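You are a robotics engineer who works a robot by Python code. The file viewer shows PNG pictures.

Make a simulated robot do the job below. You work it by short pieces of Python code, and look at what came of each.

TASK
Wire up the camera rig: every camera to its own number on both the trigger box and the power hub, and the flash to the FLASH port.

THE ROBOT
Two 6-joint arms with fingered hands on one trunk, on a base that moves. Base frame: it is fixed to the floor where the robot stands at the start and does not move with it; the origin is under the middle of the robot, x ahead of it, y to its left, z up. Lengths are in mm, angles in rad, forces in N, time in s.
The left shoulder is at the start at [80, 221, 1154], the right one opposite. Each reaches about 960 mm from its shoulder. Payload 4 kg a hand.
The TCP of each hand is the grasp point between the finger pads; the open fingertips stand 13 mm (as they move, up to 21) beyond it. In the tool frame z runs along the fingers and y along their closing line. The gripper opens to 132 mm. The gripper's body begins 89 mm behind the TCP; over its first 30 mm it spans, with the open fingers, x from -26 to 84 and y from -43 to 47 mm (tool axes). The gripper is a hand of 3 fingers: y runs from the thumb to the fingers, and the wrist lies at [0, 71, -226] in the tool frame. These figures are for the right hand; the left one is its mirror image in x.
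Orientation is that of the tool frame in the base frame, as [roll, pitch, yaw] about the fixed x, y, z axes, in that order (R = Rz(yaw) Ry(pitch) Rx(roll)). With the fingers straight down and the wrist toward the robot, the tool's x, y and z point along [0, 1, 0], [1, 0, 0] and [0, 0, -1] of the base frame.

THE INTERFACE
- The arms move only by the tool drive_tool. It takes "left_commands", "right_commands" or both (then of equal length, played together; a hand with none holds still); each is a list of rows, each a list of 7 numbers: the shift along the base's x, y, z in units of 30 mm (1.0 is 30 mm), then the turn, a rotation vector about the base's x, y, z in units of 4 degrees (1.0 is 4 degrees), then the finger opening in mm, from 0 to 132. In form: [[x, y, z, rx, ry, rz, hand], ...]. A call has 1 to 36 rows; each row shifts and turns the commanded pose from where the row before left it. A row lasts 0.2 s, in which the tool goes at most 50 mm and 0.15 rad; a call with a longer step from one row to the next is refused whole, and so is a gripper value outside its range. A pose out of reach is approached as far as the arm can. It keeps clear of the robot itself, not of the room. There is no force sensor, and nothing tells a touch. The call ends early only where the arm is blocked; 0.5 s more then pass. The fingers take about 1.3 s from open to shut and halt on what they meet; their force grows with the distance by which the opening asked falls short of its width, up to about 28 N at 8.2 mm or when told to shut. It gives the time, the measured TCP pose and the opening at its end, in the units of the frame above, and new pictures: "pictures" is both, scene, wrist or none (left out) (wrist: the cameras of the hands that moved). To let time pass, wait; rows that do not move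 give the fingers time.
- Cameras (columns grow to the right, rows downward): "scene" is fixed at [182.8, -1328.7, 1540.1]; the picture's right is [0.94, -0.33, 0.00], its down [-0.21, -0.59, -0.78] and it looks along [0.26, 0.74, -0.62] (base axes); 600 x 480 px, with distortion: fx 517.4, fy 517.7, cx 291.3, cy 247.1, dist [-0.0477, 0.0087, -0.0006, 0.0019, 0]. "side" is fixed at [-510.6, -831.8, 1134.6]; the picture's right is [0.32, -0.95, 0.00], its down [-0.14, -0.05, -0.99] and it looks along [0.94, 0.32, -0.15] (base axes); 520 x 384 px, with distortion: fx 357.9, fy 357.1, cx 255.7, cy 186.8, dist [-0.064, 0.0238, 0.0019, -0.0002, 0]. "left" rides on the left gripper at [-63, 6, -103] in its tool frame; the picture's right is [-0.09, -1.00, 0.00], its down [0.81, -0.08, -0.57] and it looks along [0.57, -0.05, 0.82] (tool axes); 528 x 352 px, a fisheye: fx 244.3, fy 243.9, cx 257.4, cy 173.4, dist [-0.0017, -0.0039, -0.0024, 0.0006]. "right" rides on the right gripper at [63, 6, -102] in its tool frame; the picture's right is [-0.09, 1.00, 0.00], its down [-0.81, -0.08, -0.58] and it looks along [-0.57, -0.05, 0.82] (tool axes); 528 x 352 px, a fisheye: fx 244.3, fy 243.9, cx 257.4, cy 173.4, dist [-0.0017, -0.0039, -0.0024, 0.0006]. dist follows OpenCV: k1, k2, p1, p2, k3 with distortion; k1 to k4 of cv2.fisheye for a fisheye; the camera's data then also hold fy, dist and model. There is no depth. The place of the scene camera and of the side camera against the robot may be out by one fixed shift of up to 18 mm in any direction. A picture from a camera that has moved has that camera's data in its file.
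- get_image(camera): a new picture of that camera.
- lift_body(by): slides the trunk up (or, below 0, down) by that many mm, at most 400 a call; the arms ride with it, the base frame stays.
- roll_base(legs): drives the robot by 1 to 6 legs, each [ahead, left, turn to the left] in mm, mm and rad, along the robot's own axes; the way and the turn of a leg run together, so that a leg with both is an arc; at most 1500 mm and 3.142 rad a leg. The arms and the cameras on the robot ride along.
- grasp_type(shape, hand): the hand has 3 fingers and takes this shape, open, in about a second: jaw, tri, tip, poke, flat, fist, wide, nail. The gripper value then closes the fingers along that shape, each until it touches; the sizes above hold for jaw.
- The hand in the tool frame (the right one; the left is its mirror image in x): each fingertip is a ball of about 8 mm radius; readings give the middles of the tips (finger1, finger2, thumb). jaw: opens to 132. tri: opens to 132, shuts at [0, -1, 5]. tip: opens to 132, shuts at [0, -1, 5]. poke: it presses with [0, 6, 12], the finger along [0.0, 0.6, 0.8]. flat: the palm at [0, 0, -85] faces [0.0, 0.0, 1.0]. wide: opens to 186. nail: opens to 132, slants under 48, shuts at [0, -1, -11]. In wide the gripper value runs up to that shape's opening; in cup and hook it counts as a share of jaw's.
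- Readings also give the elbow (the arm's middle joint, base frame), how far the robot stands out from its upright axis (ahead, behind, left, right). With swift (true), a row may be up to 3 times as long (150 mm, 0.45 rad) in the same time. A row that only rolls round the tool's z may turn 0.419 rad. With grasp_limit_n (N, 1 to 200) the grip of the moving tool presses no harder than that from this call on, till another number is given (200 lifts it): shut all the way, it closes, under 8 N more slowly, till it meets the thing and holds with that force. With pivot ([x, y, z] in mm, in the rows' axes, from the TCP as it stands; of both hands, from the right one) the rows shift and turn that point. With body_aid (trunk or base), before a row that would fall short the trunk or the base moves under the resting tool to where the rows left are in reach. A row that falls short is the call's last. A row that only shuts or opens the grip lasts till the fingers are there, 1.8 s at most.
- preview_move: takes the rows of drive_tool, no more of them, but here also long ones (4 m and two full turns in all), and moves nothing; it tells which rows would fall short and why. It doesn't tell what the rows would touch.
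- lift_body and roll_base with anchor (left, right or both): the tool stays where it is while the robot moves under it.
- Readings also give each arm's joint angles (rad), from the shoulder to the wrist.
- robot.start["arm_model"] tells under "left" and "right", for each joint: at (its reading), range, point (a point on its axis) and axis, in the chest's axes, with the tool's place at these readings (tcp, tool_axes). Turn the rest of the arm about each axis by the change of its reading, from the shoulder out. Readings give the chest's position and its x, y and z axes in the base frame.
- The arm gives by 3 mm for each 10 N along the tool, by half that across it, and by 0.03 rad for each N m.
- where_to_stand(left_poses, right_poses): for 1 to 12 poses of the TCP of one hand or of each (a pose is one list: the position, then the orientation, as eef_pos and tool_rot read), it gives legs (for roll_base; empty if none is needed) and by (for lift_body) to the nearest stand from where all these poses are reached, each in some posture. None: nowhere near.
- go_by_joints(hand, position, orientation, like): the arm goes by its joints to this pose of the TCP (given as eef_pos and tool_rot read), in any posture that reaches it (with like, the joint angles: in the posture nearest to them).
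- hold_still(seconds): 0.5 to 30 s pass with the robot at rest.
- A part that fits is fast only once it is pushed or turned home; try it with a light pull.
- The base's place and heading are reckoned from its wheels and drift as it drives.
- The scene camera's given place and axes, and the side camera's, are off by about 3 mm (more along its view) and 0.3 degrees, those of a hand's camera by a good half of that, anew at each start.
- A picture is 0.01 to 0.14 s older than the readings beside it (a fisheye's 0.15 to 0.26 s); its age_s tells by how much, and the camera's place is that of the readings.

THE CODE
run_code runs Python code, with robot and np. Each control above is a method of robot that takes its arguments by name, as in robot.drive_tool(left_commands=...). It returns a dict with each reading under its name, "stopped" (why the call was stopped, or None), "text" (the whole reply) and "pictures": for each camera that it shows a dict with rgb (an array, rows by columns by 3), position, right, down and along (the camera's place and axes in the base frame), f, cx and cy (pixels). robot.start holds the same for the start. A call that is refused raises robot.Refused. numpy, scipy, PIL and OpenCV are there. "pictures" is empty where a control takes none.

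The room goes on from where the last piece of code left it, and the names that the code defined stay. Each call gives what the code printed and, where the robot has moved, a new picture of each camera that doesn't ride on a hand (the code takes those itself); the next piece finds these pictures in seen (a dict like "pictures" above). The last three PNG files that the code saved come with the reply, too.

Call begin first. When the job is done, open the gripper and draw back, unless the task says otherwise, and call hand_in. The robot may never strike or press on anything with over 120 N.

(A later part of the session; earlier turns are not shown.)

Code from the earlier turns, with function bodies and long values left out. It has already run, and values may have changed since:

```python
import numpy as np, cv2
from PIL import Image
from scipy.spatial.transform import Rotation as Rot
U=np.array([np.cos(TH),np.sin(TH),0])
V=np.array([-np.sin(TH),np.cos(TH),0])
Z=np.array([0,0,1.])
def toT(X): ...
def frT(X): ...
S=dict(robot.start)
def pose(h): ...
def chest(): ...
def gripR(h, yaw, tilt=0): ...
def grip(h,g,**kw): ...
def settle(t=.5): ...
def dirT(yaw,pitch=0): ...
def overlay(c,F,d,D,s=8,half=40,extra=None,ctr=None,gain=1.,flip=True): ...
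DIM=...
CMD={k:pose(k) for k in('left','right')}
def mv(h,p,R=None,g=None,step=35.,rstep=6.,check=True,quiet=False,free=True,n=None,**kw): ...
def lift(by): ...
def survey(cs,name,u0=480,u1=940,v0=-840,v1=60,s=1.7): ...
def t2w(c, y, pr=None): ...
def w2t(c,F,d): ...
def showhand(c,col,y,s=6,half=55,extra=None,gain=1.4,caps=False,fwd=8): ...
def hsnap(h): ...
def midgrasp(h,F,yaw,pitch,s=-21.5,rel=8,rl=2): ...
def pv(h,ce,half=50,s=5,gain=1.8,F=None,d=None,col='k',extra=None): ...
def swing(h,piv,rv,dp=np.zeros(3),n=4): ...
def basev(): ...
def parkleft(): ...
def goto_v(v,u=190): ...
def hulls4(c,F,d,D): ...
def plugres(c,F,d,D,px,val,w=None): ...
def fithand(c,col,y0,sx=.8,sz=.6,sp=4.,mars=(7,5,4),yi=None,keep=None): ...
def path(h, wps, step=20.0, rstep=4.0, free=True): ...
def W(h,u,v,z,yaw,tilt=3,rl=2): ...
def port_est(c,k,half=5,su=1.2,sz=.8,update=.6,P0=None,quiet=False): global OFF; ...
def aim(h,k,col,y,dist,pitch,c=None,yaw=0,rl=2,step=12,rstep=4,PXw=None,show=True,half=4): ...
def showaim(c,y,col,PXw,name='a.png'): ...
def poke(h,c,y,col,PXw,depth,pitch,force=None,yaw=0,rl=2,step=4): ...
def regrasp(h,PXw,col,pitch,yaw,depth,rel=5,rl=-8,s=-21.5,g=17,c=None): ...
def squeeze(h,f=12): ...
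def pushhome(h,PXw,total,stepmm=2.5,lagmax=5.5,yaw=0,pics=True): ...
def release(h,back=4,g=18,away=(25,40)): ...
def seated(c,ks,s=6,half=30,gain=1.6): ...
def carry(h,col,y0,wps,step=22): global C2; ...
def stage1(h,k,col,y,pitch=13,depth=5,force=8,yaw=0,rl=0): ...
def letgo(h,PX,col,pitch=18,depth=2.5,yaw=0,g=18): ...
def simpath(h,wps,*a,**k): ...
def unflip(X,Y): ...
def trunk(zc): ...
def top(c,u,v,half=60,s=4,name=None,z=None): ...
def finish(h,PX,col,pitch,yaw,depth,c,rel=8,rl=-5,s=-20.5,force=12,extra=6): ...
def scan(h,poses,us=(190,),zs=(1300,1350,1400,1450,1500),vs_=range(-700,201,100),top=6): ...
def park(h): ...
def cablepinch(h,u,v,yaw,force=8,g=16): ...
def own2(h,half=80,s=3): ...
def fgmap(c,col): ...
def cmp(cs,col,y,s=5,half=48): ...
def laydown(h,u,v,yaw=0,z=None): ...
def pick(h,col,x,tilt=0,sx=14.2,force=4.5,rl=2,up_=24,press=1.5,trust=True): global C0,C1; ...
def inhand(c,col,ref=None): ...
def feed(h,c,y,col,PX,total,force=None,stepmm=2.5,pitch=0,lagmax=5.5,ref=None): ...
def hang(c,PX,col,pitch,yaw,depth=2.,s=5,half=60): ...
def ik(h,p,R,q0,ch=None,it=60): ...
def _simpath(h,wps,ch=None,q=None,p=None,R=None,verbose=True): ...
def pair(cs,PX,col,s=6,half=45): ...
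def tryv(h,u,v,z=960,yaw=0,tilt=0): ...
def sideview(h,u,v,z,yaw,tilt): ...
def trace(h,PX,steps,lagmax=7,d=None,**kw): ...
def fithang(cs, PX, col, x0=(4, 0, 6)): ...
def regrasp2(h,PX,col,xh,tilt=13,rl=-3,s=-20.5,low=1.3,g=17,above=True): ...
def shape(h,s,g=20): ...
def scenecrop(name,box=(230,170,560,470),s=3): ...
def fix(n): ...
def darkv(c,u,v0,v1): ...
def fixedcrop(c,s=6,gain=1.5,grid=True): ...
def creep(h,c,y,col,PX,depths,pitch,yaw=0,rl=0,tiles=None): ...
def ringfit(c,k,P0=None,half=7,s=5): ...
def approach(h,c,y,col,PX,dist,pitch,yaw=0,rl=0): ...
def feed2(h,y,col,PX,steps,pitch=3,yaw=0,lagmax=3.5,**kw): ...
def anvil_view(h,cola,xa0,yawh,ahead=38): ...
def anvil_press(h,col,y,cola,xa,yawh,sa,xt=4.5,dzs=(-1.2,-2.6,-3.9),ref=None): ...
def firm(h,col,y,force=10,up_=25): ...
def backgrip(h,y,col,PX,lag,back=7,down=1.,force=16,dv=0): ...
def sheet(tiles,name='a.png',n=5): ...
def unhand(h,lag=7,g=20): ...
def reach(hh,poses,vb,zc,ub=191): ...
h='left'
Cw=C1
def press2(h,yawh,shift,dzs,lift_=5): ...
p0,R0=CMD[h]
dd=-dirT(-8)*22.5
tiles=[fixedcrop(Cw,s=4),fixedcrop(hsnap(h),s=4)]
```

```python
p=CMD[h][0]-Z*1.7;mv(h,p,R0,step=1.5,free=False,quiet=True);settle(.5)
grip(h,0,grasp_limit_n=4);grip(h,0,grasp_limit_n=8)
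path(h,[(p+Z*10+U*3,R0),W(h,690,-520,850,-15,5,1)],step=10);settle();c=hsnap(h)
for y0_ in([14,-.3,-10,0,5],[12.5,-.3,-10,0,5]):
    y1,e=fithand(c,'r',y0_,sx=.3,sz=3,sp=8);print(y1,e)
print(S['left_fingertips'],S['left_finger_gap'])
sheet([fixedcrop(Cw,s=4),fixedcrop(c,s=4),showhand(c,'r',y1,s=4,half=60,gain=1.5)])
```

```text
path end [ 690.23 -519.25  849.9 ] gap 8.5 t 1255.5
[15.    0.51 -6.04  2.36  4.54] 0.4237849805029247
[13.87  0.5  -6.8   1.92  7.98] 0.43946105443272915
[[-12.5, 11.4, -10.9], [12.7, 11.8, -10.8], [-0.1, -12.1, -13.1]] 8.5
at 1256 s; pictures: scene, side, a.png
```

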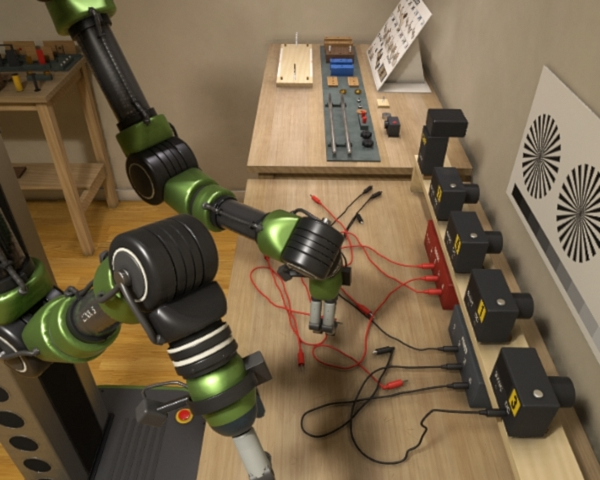

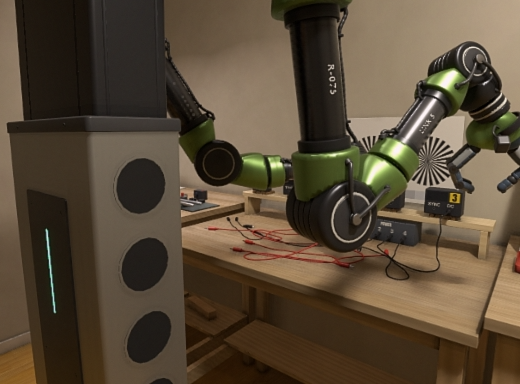

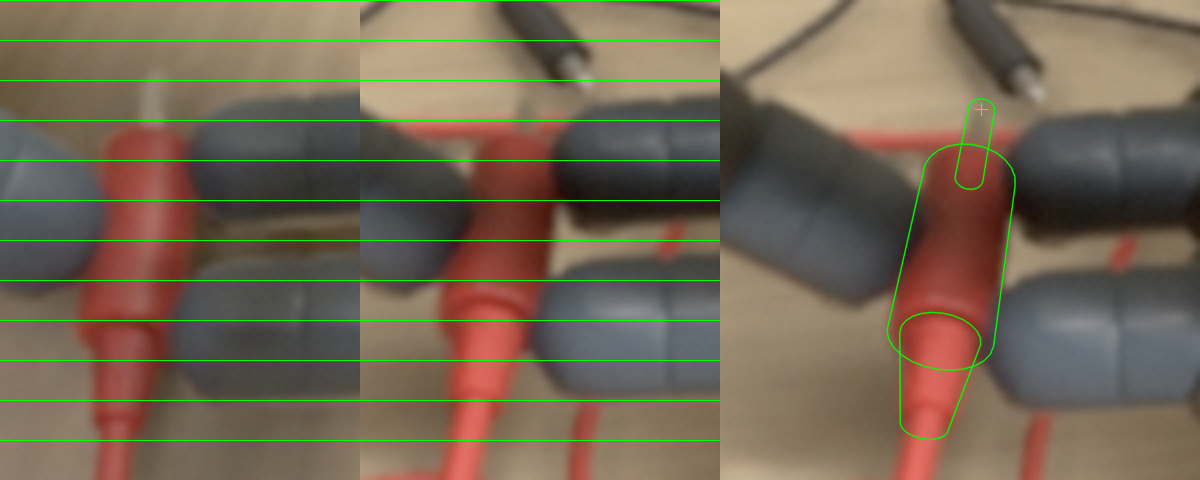

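```python
y=np.array([13.9,.5,-6.9,2.,9.5]);Cs=c
grip(h,0,grasp_limit_n=6)
path(h,[W(h,740,-430,900,-10,15,5)],step=18)
lift(-45)
path(h,[W(h,790,-330,860,0,10,15),W(h,850,-289,830,0,10,22)],step=18);settle();c=hsnap(h)
print(S['left_finger_gap'],toT(chest()[0]))
P,sc=port_est(c,'T1',half=10)
sheet([fixedcrop(Cs,s=4),fixedcrop(c,s=4),showhand(c,'r',y,s=4,half=60,gain=1.3,extra=[P],fwd=18)])
```

```text
path end [ 739.47 -431.41  899.3 ] gap 8.1 t 1260.6
path end [ 850.27 -291.05  829.8 ] gap 9.0 t 1264.6
9.0 [ 163.21 -469.17 1361.9 ]
port T1 [ 924.01 -287.04  825.98] score 0.91 shift [0.89 2.46 0.68]
at 1265 s; pictures: scene, side, a.png
```

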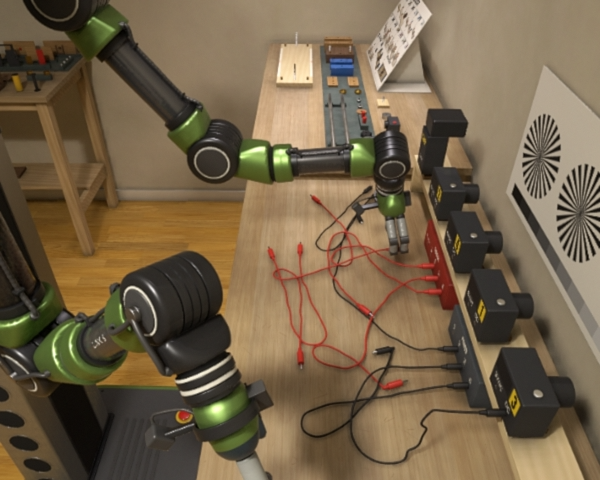

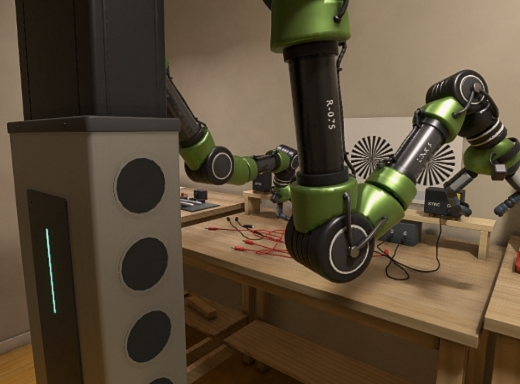

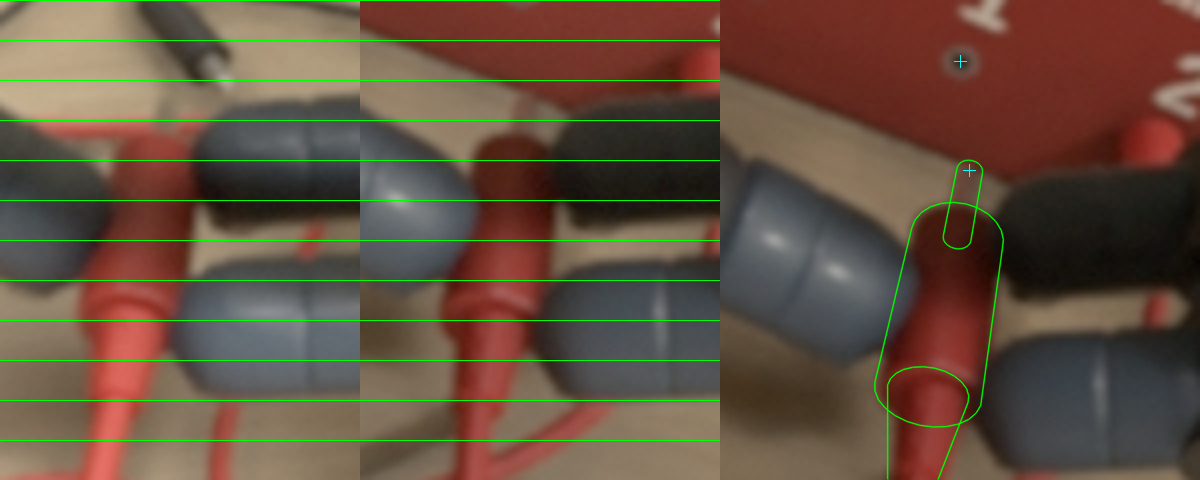

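```python
y=np.array([13.9,.4,-6.9,0.,9.5])
c,PX=aim(h,'T1','r',y,22,0,c=c,PXw=P,rl=22)
c,PX=aim(h,'T1','r',y,13,0,c=c,PXw=PX,rl=22)
c,PX=aim(h,'T1','r',y,7,0,c=c,PXw=PX,rl=22)
showaim(c,y,'r',PX)
```

```text
port T1 [ 923.65 -286.22  825.3 ] score 0.90 shift [0.  1.8 0. ]
  tip to port: along 21.1, left -0.0, up 0.0 gap 8.5
port T1 [ 923.95 -286.2   825.5 ] score 0.83 shift [0.3  0.74 0.2 ]
  tip to port: along 13.5, left 0.1, up 0.3 gap 8.5
port T1 [ 923.98 -286.33  825.4 ] score 0.83 shift [0.15 0.17 0.1 ]
  tip to port: along 6.2, left 0.0, up 0.6 gap 8.5
at 1271 s; pictures: scene, side, a.png
```

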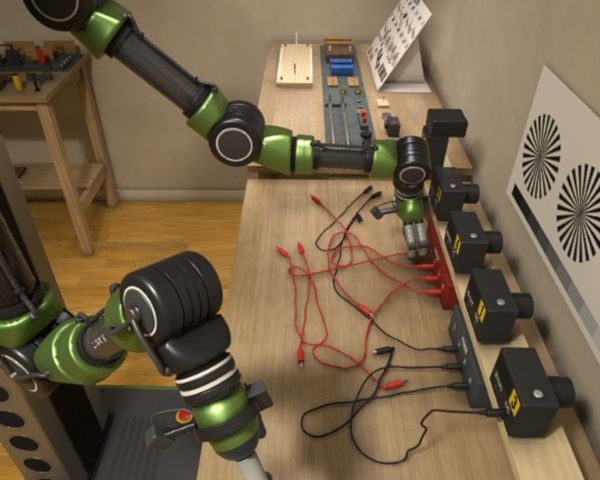

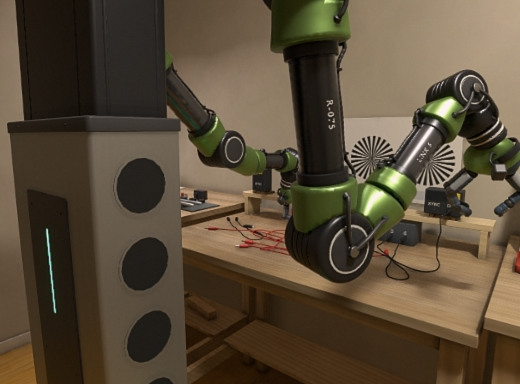

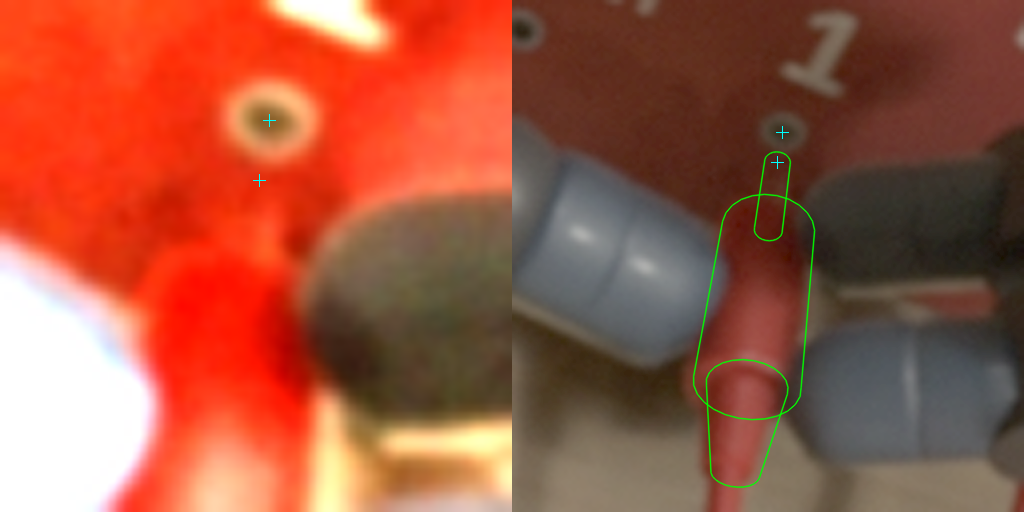

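```python
y=np.array([13.9,0,-6.9,1.8,9.5])
c,t0=approach(h,c,y,'r',PX,1.5,0,rl=22);print(toT(CMD[h][0]-c['tcp']))
c,tiles=feed2(h,y,'r',PX,[1.5,1.5,1.5],pitch=0,lagmax=3.)
sheet([t0]+tiles)
```

```text
[-1.33 -1.31  1.56]
  tip-port [-0.4  0.3  0.9] lag [-0.8 -0.7  1.3] gap 8.5
  tip-port [ 0.9 -0.9  0.8] lag [-0.6  0.5  1.3] gap 8.5
  tip-port [ 2.1 -0.3  1.4] lag [-0.3 -0.1  0.7] gap 8.5
at 1276 s; pictures: scene, side, a.png
```

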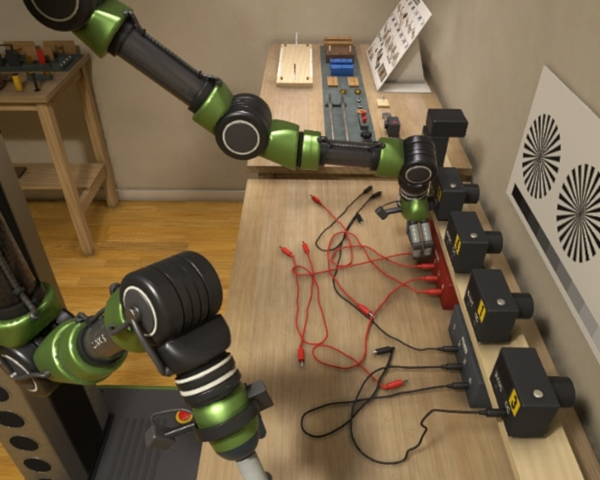

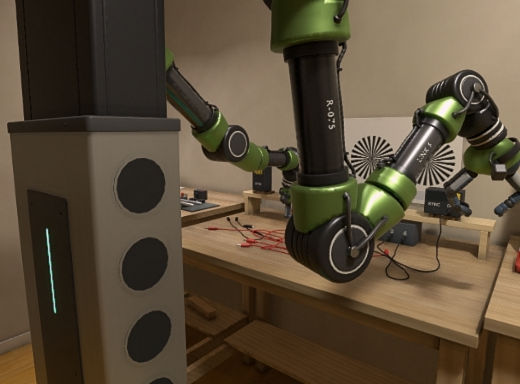

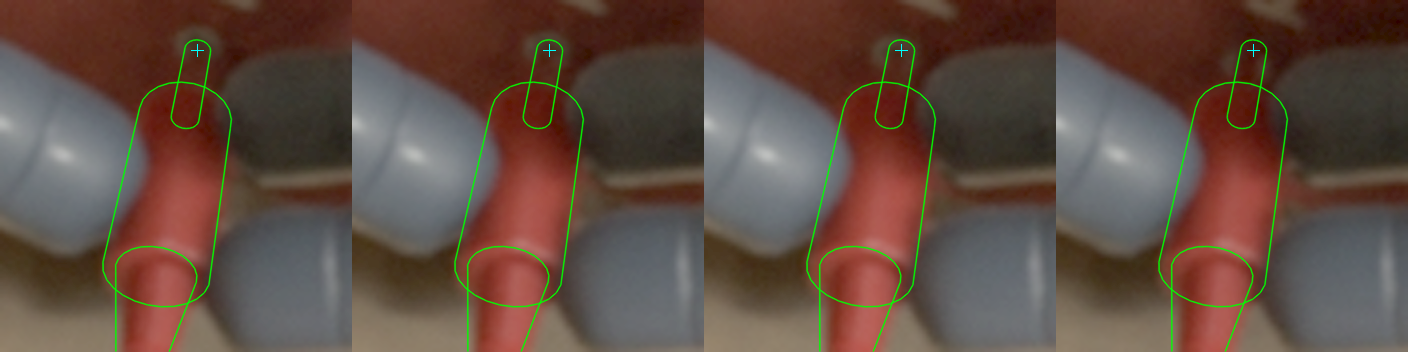

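```python
c,tiles=feed2(h,y,'r',PX,[1.5,1.5,1.5],pitch=0,lagmax=2.)
sheet(tiles)
```

```text
tip-port [ 2.7 -0.   1.5] lag [ 0.6 -0.3  0.6] gap 8.5
  tip-port [5.6 0.  1.8] lag [-0.8 -0.3  0.4] gap 8.5
  tip-port [ 6.  -0.5  0.8] lag [0.3 0.1 1.3] gap 8.6
at 1281 s; pictures: scene, side, a.png
```

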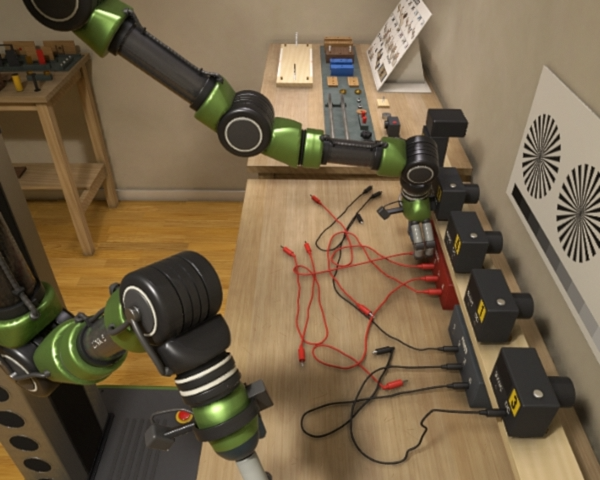

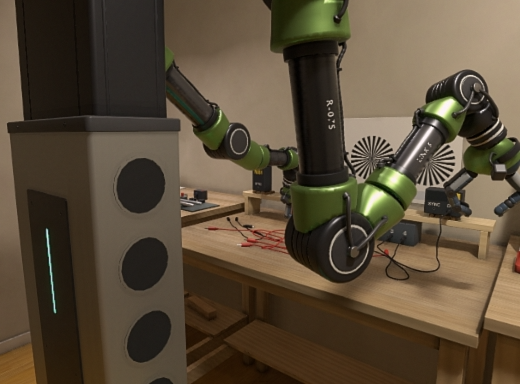

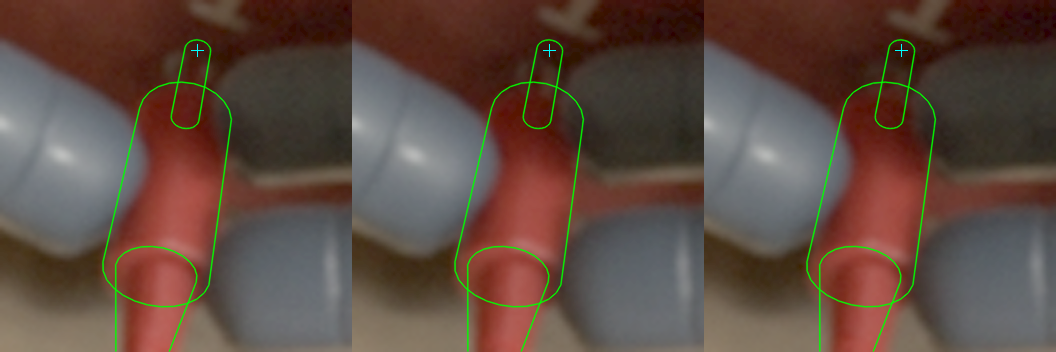

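```python
c,tiles=feed2(h,y,'r',PX,[1.5,1.5],pitch=0,lagmax=2.)
def backgrip(h,y,col,PX,lag,s=20.5,zt=-11.3,force=16,tilt=None):
    # reopen a little and regrip so that the thumb is at s behind the plug's front and level with its axis
    p,R=CMD[h];p=p-U*max(lag-.3,0)
    mv(h,p,R,step=2,free=False,quiet=True,check=False)
    grip(h,14,grasp_limit_n=200)
    F,d=t2w({'h':h},y,(p,R));M=F-d*s
    R2=R if tilt is None else Rot.from_rotvec(V*np.radians(y[4]-tilt)).as_matrix()@R
    p2=M-R2@np.array([0,y[1]*.5-.3,zt])
    mv(h,p2,R2,step=2.5,rstep=2,free=False,quiet=True,check=False);settle()
    y2=w2t({'h':h,'tcp':p2,'R':R2},F,d)
    c=hsnap(h);t0=showhand(c,col,y2,s=4,half=44,gain=1.8)
    squeeze(h,force);c=hsnap(h)
    return y2,[t0,showhand(c,col,y2,s=4,half=44,gain=1.8)]
y2,t1=backgrip(h,y,'r',PX,0,tilt=6.5);print(y2)
c,t2=feed2(h,y2,'r',PX,[2.5,2.5,2,2,2,1.5,1.5,1.5,1.5],pitch=0,lagmax=6.5)
sheet(tiles[-1:]+t1+t2[1:2]+t2[-1:]);print(S['left_fingertips'])
```

```text
tip-port [ 8.6 -0.1  2.2] lag [-0.8 -0.3 -0. ] gap 8.4
  tip-port [ 9.2 -1.1  2.6] lag [ 0.1  0.7 -0.5] gap 8.0
[20.33  0.74 -8.9   2.94  6.72]
  tip-port [10.9 -0.1  1.3] lag [ 0.9 -0.4  0.8] gap 6.2
  tip-port [13.3 -0.9  1.9] lag [1.  0.5 0.3] gap 5.9
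  tip-port [13.8 -1.1  1.6] lag [2.5 0.6 0.5] gap 5.9
  tip-port [15.2 -0.1  1.9] lag [ 3.2 -0.3  0.1] gap 6.0
  tip-port [17.4 -0.4  0.8] lag [ 3.  -0.2  1.2] gap 6.9
  tip-port [17.8 -0.5  0.1] lag [ 4.  -0.2  2.1] gap 7.2
  tip-port [18.   0.2  0.6] lag [ 5.3 -1.   1.7] gap 7.3
  tip-port [18.1  0.2  0.5] lag [ 6.8 -1.   1.8] gap 7.3
[[-12.0, 9.8, -11.0], [12.0, 11.0, -12.5], [-0.2, -8.7, -14.9]]
at 1301 s; pictures: scene, side, a.png
```

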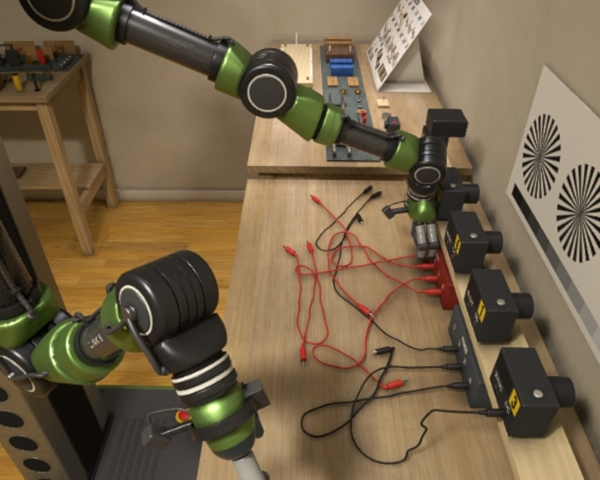

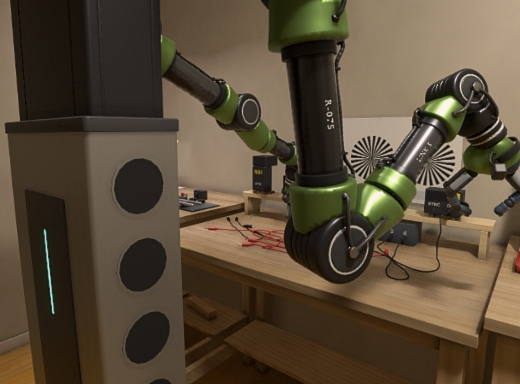

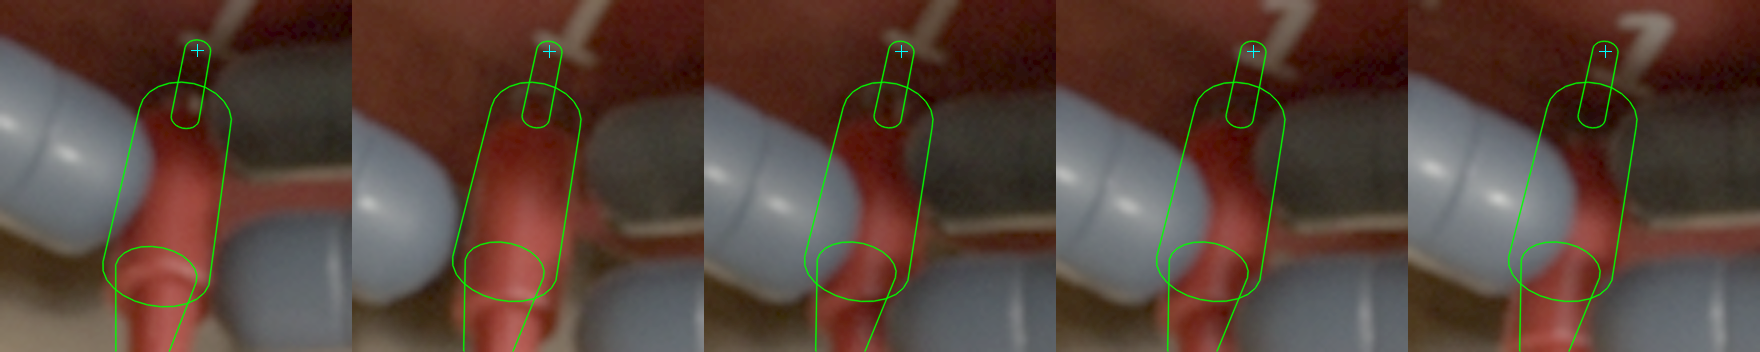

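```python
p,R=CMD[h];mv(h,p-U*6.5,R,step=3,free=False,quiet=True,check=False);grip(h,20,grasp_limit_n=200);settle();ca=hsnap(h)
p,R=CMD[h];path(h,[(p-U*4+Z*14,R),(p-U*30+Z*38,R)],step=10)
mv(h,frT([860,-255,868]),gripR(h,-40,28),quiet=True,g=40);settle();cb=hsnap(h)
xh,(F,d)=fithang([ca,cb],PX,'r',(6,0,6))
sheet([overlay(k,F,d,DIM['r'],s=5,half=50,gain=1.7,extra=[PX]) for k in(ca,cb)]+seated(cb,['T2'],s=5,half=50))
```

```text
path end [ 880.7  -290.72  854.9 ] gap 20.7 t 1305.7
hang depth,yaw,pitch,dv,dz [ 9.68  0.76  1.98  0.   -0.89] 0.39
at 1309 s; pictures: scene, side, a.png
```

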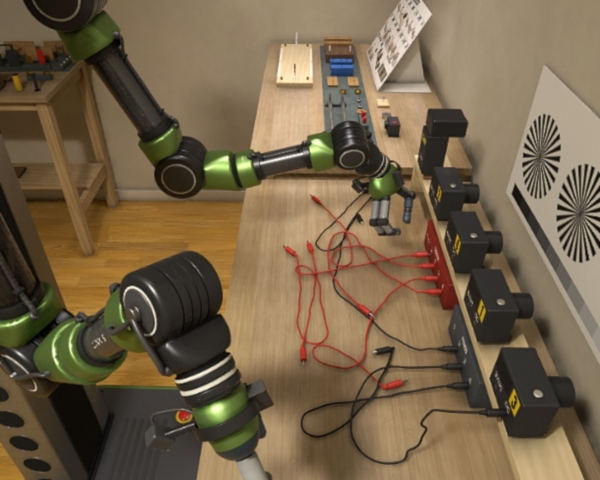

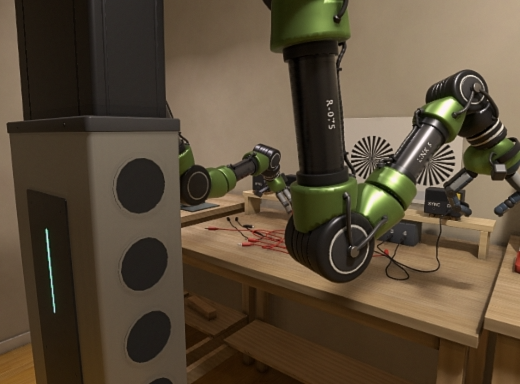

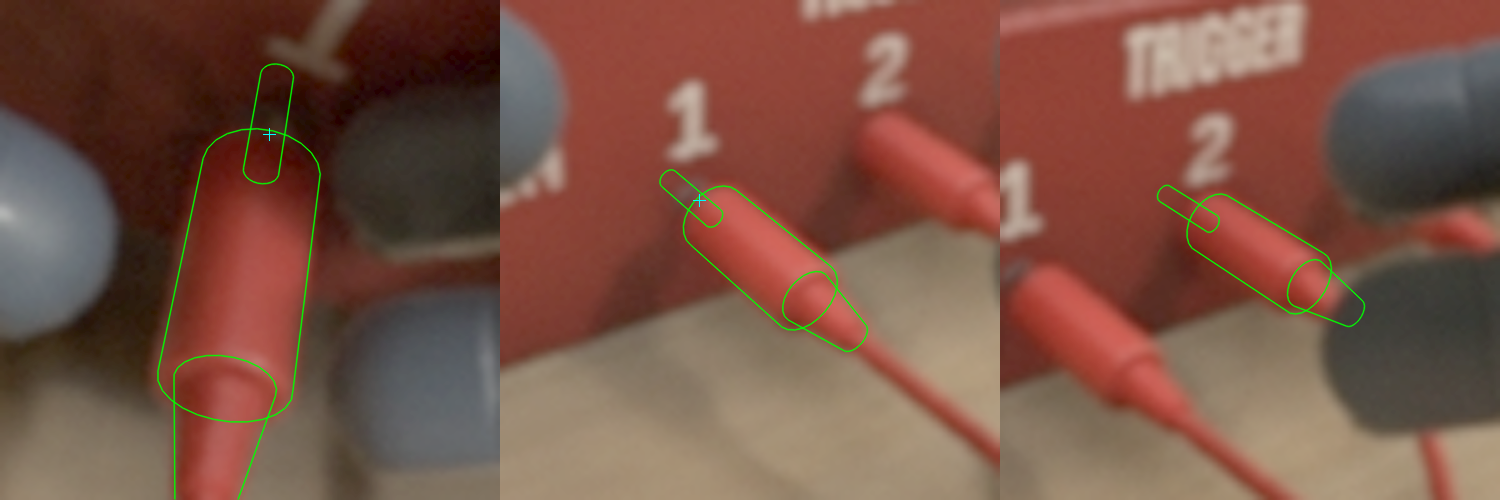

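```python
print(h, toT(pose(h)[0]), S['time_s'])
mv(h,frT([845,-286,885]),gripR(h,0,10),quiet=True)
shape(h,'jaw')
def jawhome(h,PX,col,xh,tilt=7,rl=0,s=-21,low=.6,force=16,steps=(2,2,2,1.5,1.5,1.5,1.5,1.5,1.5,1.5),lagmax=7.2):
    c,t0=regrasp2(h,PX,col,xh,tilt=tilt,rl=rl,s=s,low=low,g=20)
    squeeze(h,force);settle();t1=pv(h,PX-U*16,half=55,s=4)
    if abs(xh[2])>1.5: p,R=CMD[h];mv(h,p+Z*np.sin(np.radians(xh[2]))*(abs(s)+DIM[col]['Lp']-xh[0]),R,step=1.3,free=False,quiet=True,check=False)
    lag=trace(h,PX,steps,lagmax=lagmax);settle();t2=pv(h,PX-U*16,half=55,s=4,F=PX,d=U,col=col)
    return lag,[t0,t1,t2]
lag,tiles=jawhome(h,PX,'r',[9.3,.7,3],rl=3)
sheet(tiles)
```

```text
left [ 860.47 -254.52  867.2 ] 1308.6
path end [ 899.33 -287.99  828.6 ] gap 20.3 t 1316.8
  regrasp err [-0.18 -0.13 -0.84] cmd-pose [-0.15  1.6   1.03]
  gap 8.0 [[-11.9, 10.9, 5.3], [11.9, 11.6, 4.7], [0.1, -10.9, 3.5]]
  cmd -24.5 tcp -26.1 lag [1.5 0.4 1. ] gap 7.7
  cmd -22.5 tcp -24.8 lag [ 2.3 -0.2  2.2] gap 7.7
  cmd -20.5 tcp -23.6 lag [3.  0.9 0.9] gap 7.7
  cmd -19.0 tcp -22.4 lag [3.3 1.3 1.8] gap 7.8
  cmd -17.5 tcp -22.5 lag [5.  1.3 1.8] gap 8.3
  cmd -16.0 tcp -18.5 lag [2.5 1.  1.6] gap 8.4
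  cmd -14.5 tcp -17.1 lag [2.5 0.8 1.5] gap 8.4
  cmd -13.0 tcp -16.8 lag [3.8 0.7 1.7] gap 8.4
  cmd -11.5 tcp -17.1 lag [5.5 0.6 3.9] gap 8.3
  cmd -10.0 tcp -16.8 lag [6.8 0.6 4. ] gap 8.3
  gap 8.3 [[-11.9, 10.9, 5.3], [11.9, 11.6, 4.7], [0.1, -10.9, 3.5]]
at 1331 s; pictures: scene, side, a.png
```

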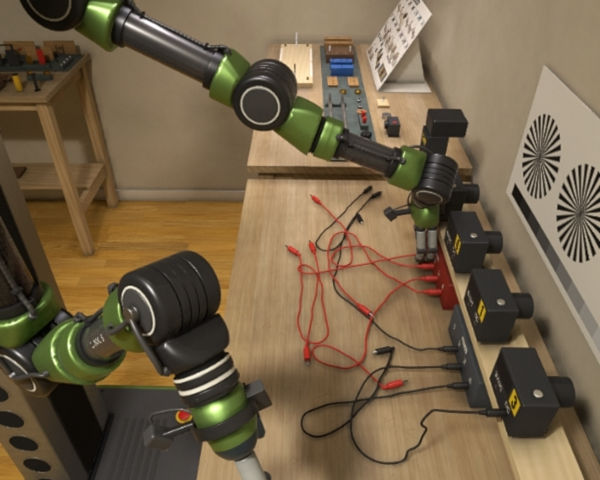

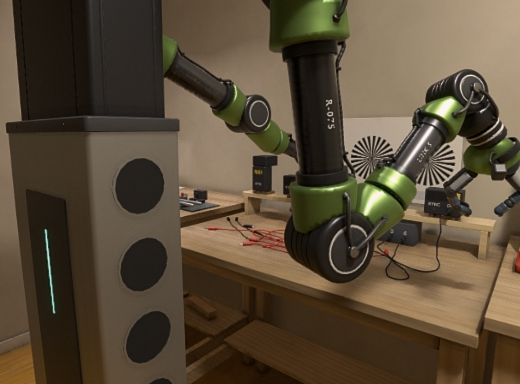

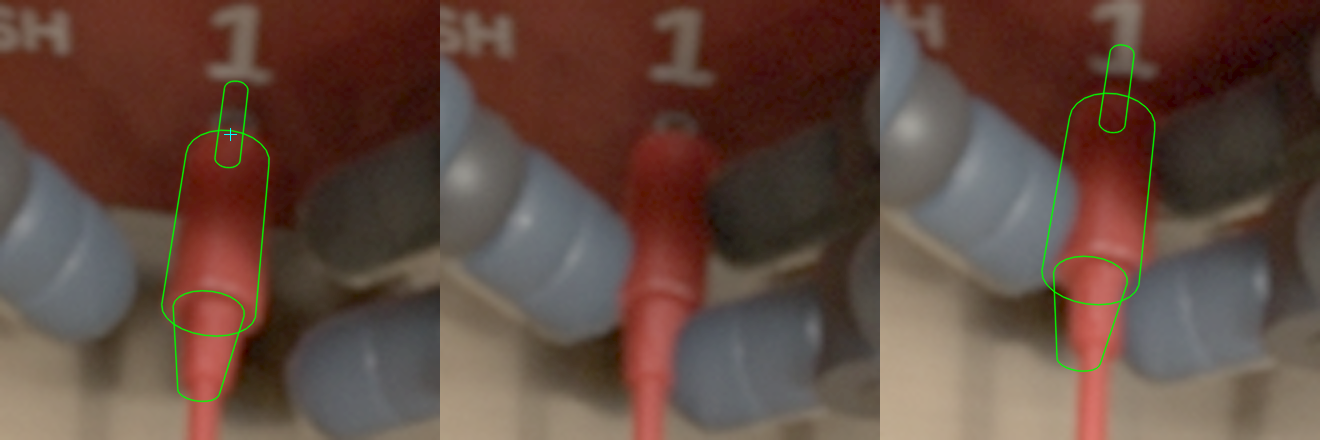

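```python
p,R=CMD[h];CMD[h]=(p,R);mv(h,p-Z*2-U*2,R,step=2,free=False,quiet=True,check=False)
unhand(h,lag=5)
mv(h,frT([860,-262,872]),gripR(h,-40,28),quiet=True,g=50);settle();cb=hsnap(h)
sheet(seated(cb,['T1','T2','T3'],s=5,half=42))
```

```text
path end [ 876.65 -285.62  864.7 ] gap 20.3 t 1340.6
at 1343 s; pictures: scene, side, a.png
```

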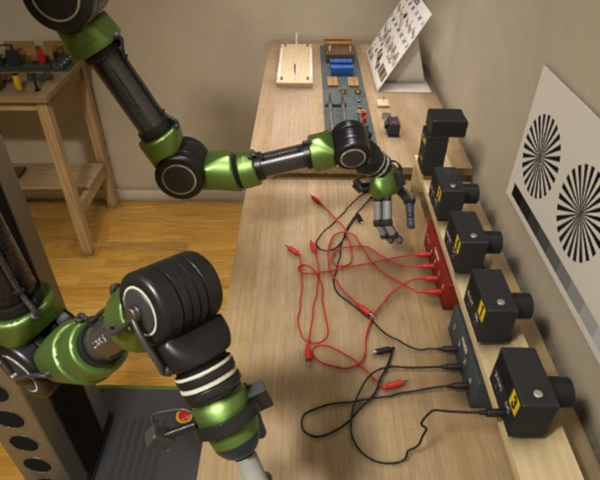

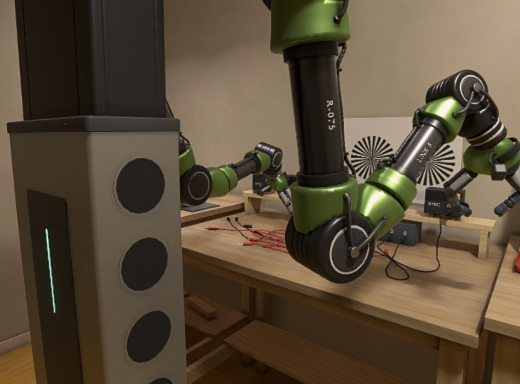

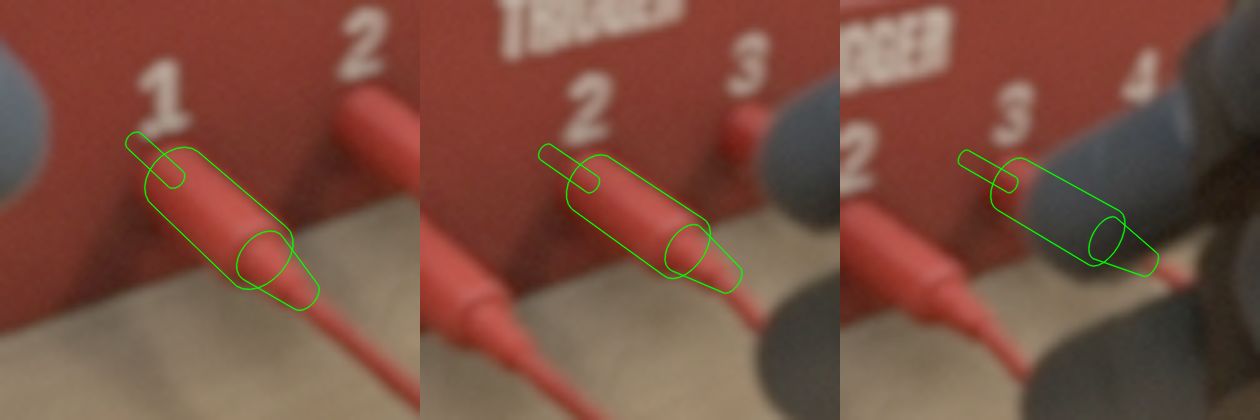

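```python
mv(h,frT([800,-240,920]),gripR(h,-30,12),quiet=True)
shape(h,'nail',132)
cs=[]
tryv('left',790,-100,z=900,yaw=-20,tilt=0);tryv('left',790,-290,z=900,yaw=-20,tilt=0);tryv('left',680,-130,z=890,yaw=-50);tryv('left',640,-300,z=890,yaw=-70);tryv('left',670,-460,z=890,yaw=-70)
survey(cs,'b.png',u0=520,u1=930,v0=-660,v1=50,s=2.2);
```

```text
at 1357 s; pictures: scene, side, b.png
```

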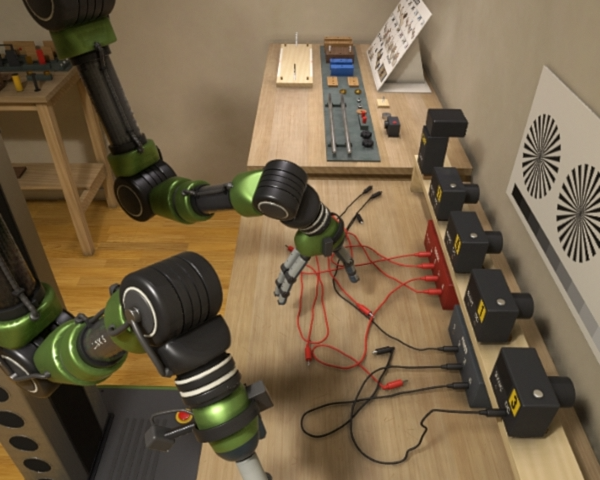

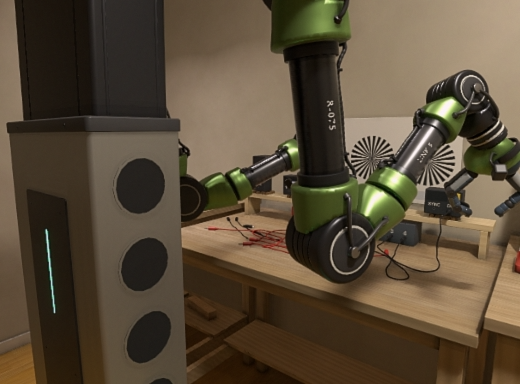

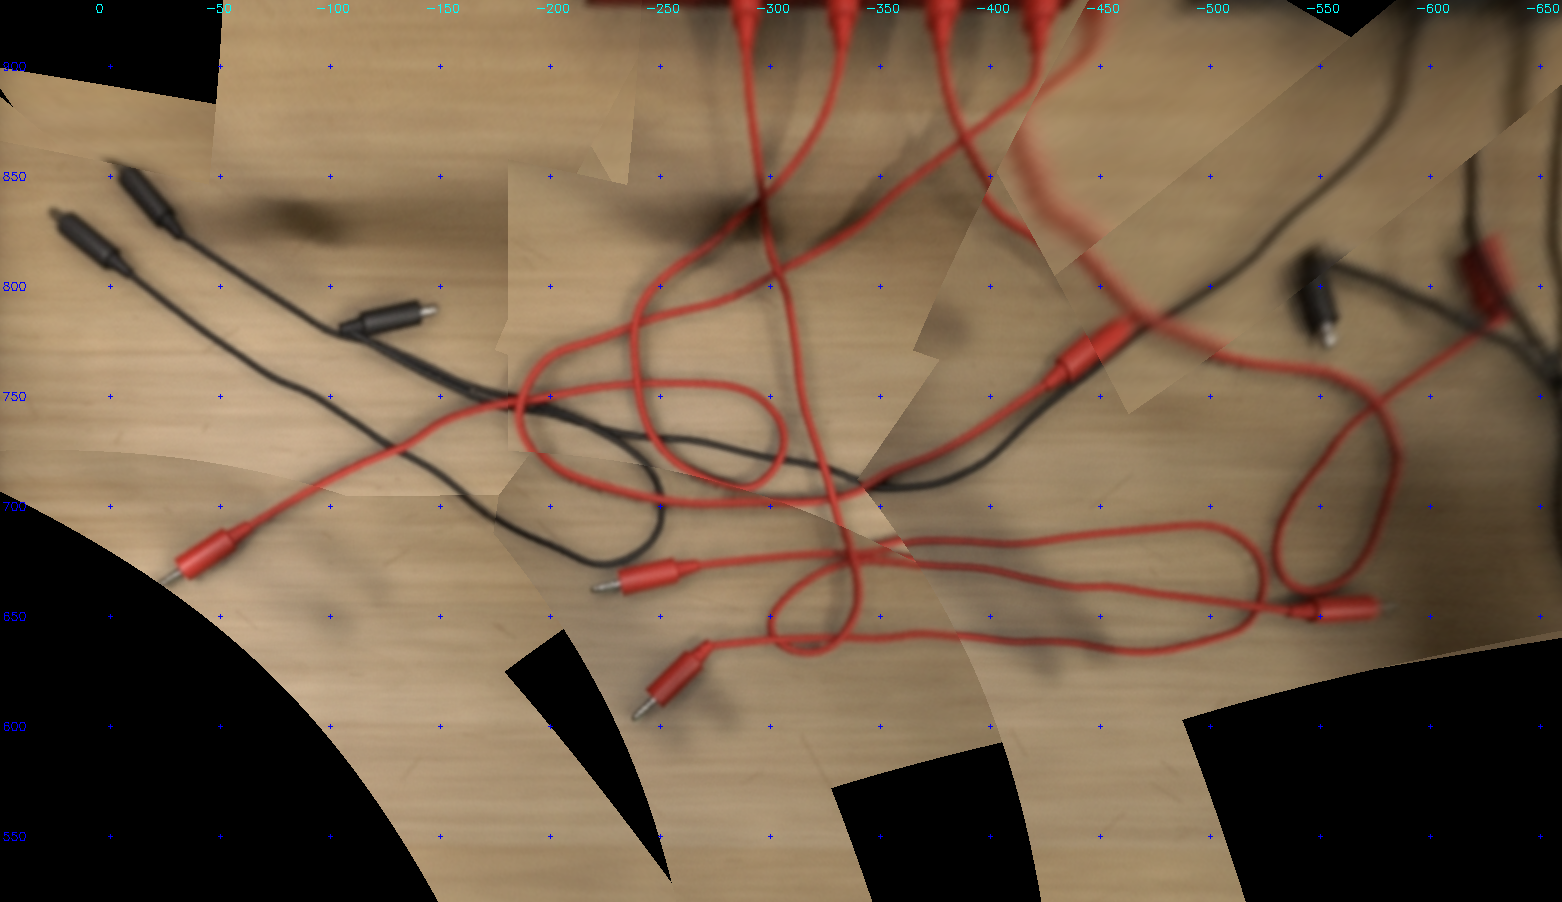

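```python
mv('left',frT([720,-250,950]),gripR('left',-40,12),quiet=True);park('left')
lift(1400-chest()[0][2])
h='right'
mv(h,frT([720,-690,880]),gripR(h,30,0),quiet=True,g=90,grasp_limit_n=200);settle();c=hsnap(h)
top(c,740,-650,half=120,s=3.5,name='a.png')
print(simpath(h,[W(h,700,-707,800,38,0,1),W(h,545,-770,806,25,0,1)],verbose=False)[1:],S['right_shape'])
```

```text
(np.float64(0.5233541713934529), np.float64(1.3540750741322249e-05)) nail
at 1365 s; pictures: scene, side, a.png
```

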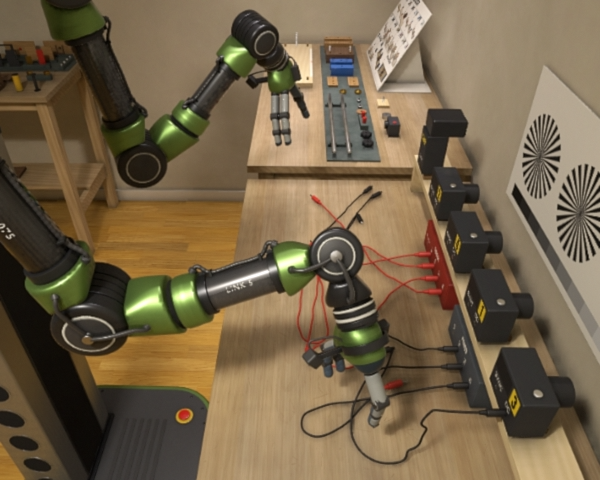

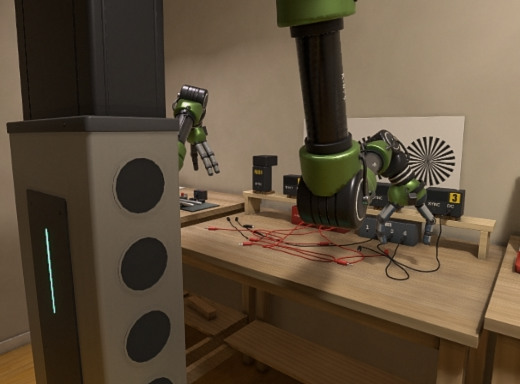

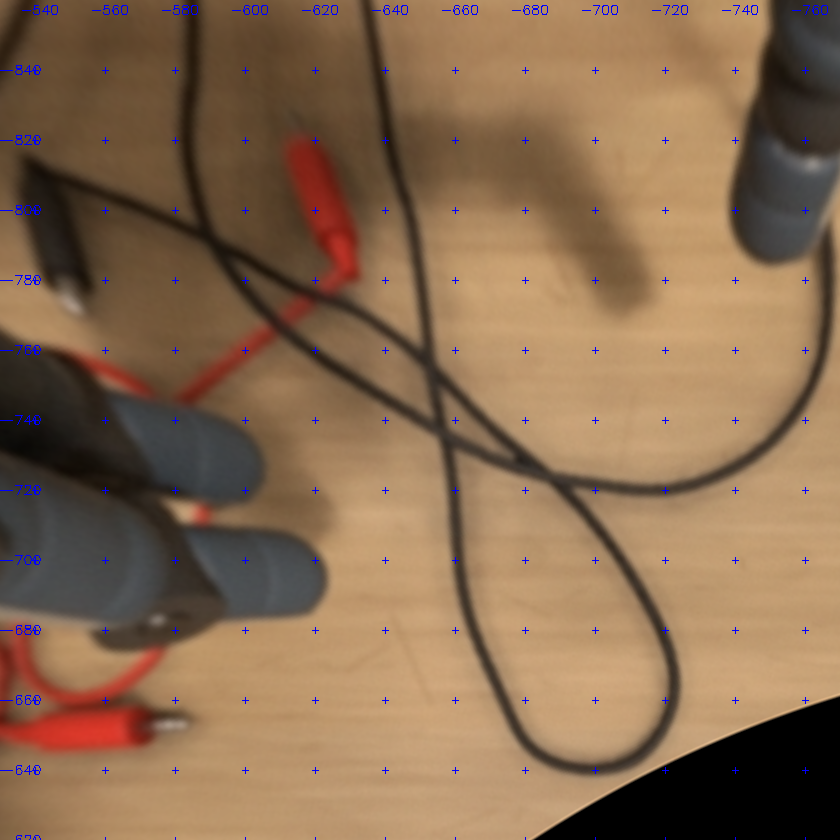

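```python
cablepinch(h,696,-709,32,force=4)
if S['right_finger_gap']>3: grip(h,0)
p,R=CMD[h]
path(h,[(p+Z*5,R),W(h,640,-745,804,28,0,1),W(h,595,-775,803,25,0,1)],step=8,rstep=3)
grip(h,22,grasp_limit_n=200);p,R=CMD[h];mv(h,p+Z*35,R,step=12,quiet=True)
mv(h,frT([715,-695,880]),gripR(h,30,0),quiet=True,g=90);settle();c=hsnap(h)
top(c,720,-680,half=110,s=3.5,name='a.png');
```

```text
right at [ 695.38 -709.18  797.9 ] err [-0.15 -0.92 -0.29] [-0.06 -0.1  -0.25] gap 16.3 t 1367.9
path end [ 596.14 -775.97  803.4 ] gap 0.0 t 1373.2
at 1377 s; pictures: scene, side, a.png
```

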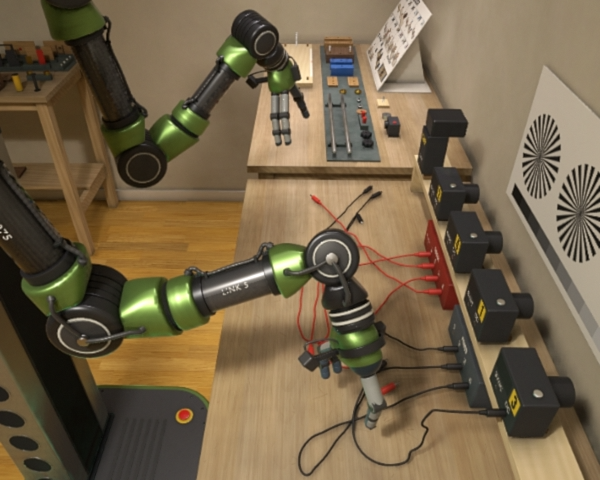

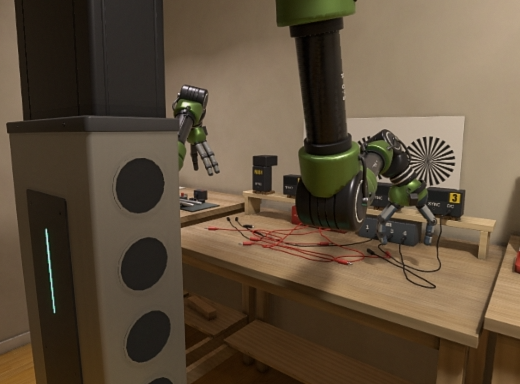

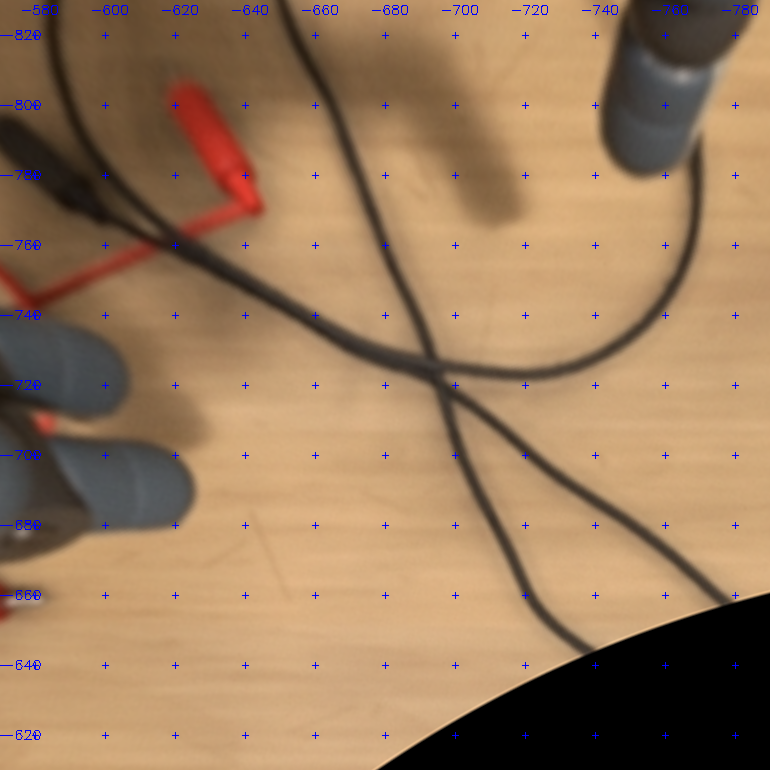

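```python
cablepinch(h,681,-753,52,force=4)
if S['right_finger_gap']>3: grip(h,0)
p,R=CMD[h]
path(h,[(p+Z*5,R),W(h,620,-795,806,45,0,1),W(h,575,-810,815,40,0,1)],step=8,rstep=3);settle()
c=hsnap(h);a_=c['rgb'][::-1,::-1]
wps=[W(h,590,-805,900,45,8,1),W(h,630,-780,1000,50,20,1),W(h,650,-760,1050,55,28,1)]
print(simpath(h,wps,verbose=False)[1:])
Image.fromarray(a_).save('a.png')
```

```text
right at [ 679.87 -752.62  798.5 ] err [-0.44 -0.15  0.31] [-0.04  0.04 -0.2 ] gap 15.9 t 1380.4
path end [ 574.11 -810.32  815.5 ] gap 0.0 t 1386.2
(np.float64(0.22728891000933382), np.float64(2.048245466824361e-05))
at 1387 s; pictures: scene, side, a.png
```

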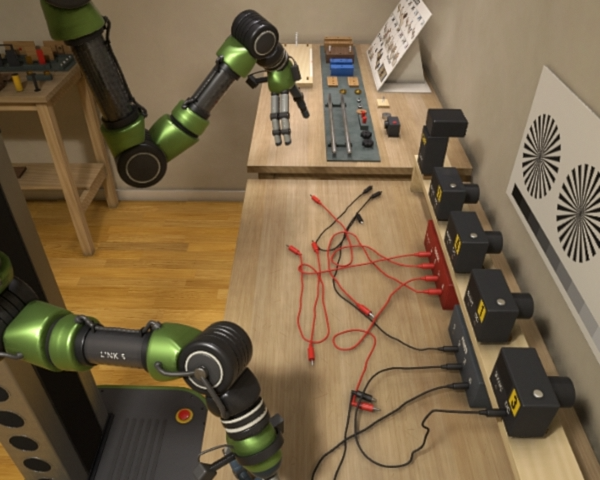

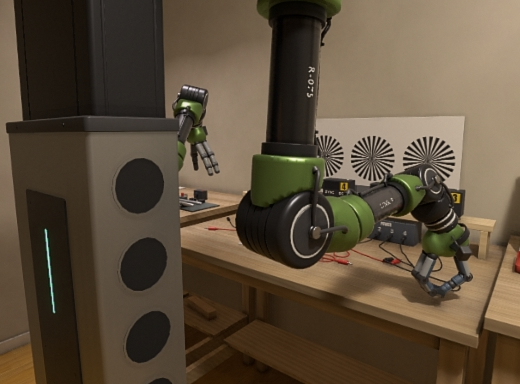

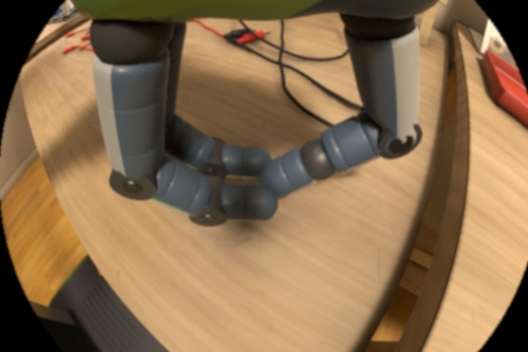

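```python
a=fix('scene')
Image.fromarray(np.hstack([cv2.resize(a['rgb'][340:480,290:430],None,fx=5,fy=5,interpolation=cv2.INTER_CUBIC),cv2.resize(c['rgb'][::-1,::-1][0:140,200:380],None,fx=5,fy=5,interpolation=cv2.INTER_CUBIC)])).save('a.png');print(S['right_fingertips'])
```

```text
[[11.8, 4.2, -11.1], [-12.5, 3.6, -10.3], [0.3, -4.8, -12.5]]
at 1389 s; pictures: a.png
```

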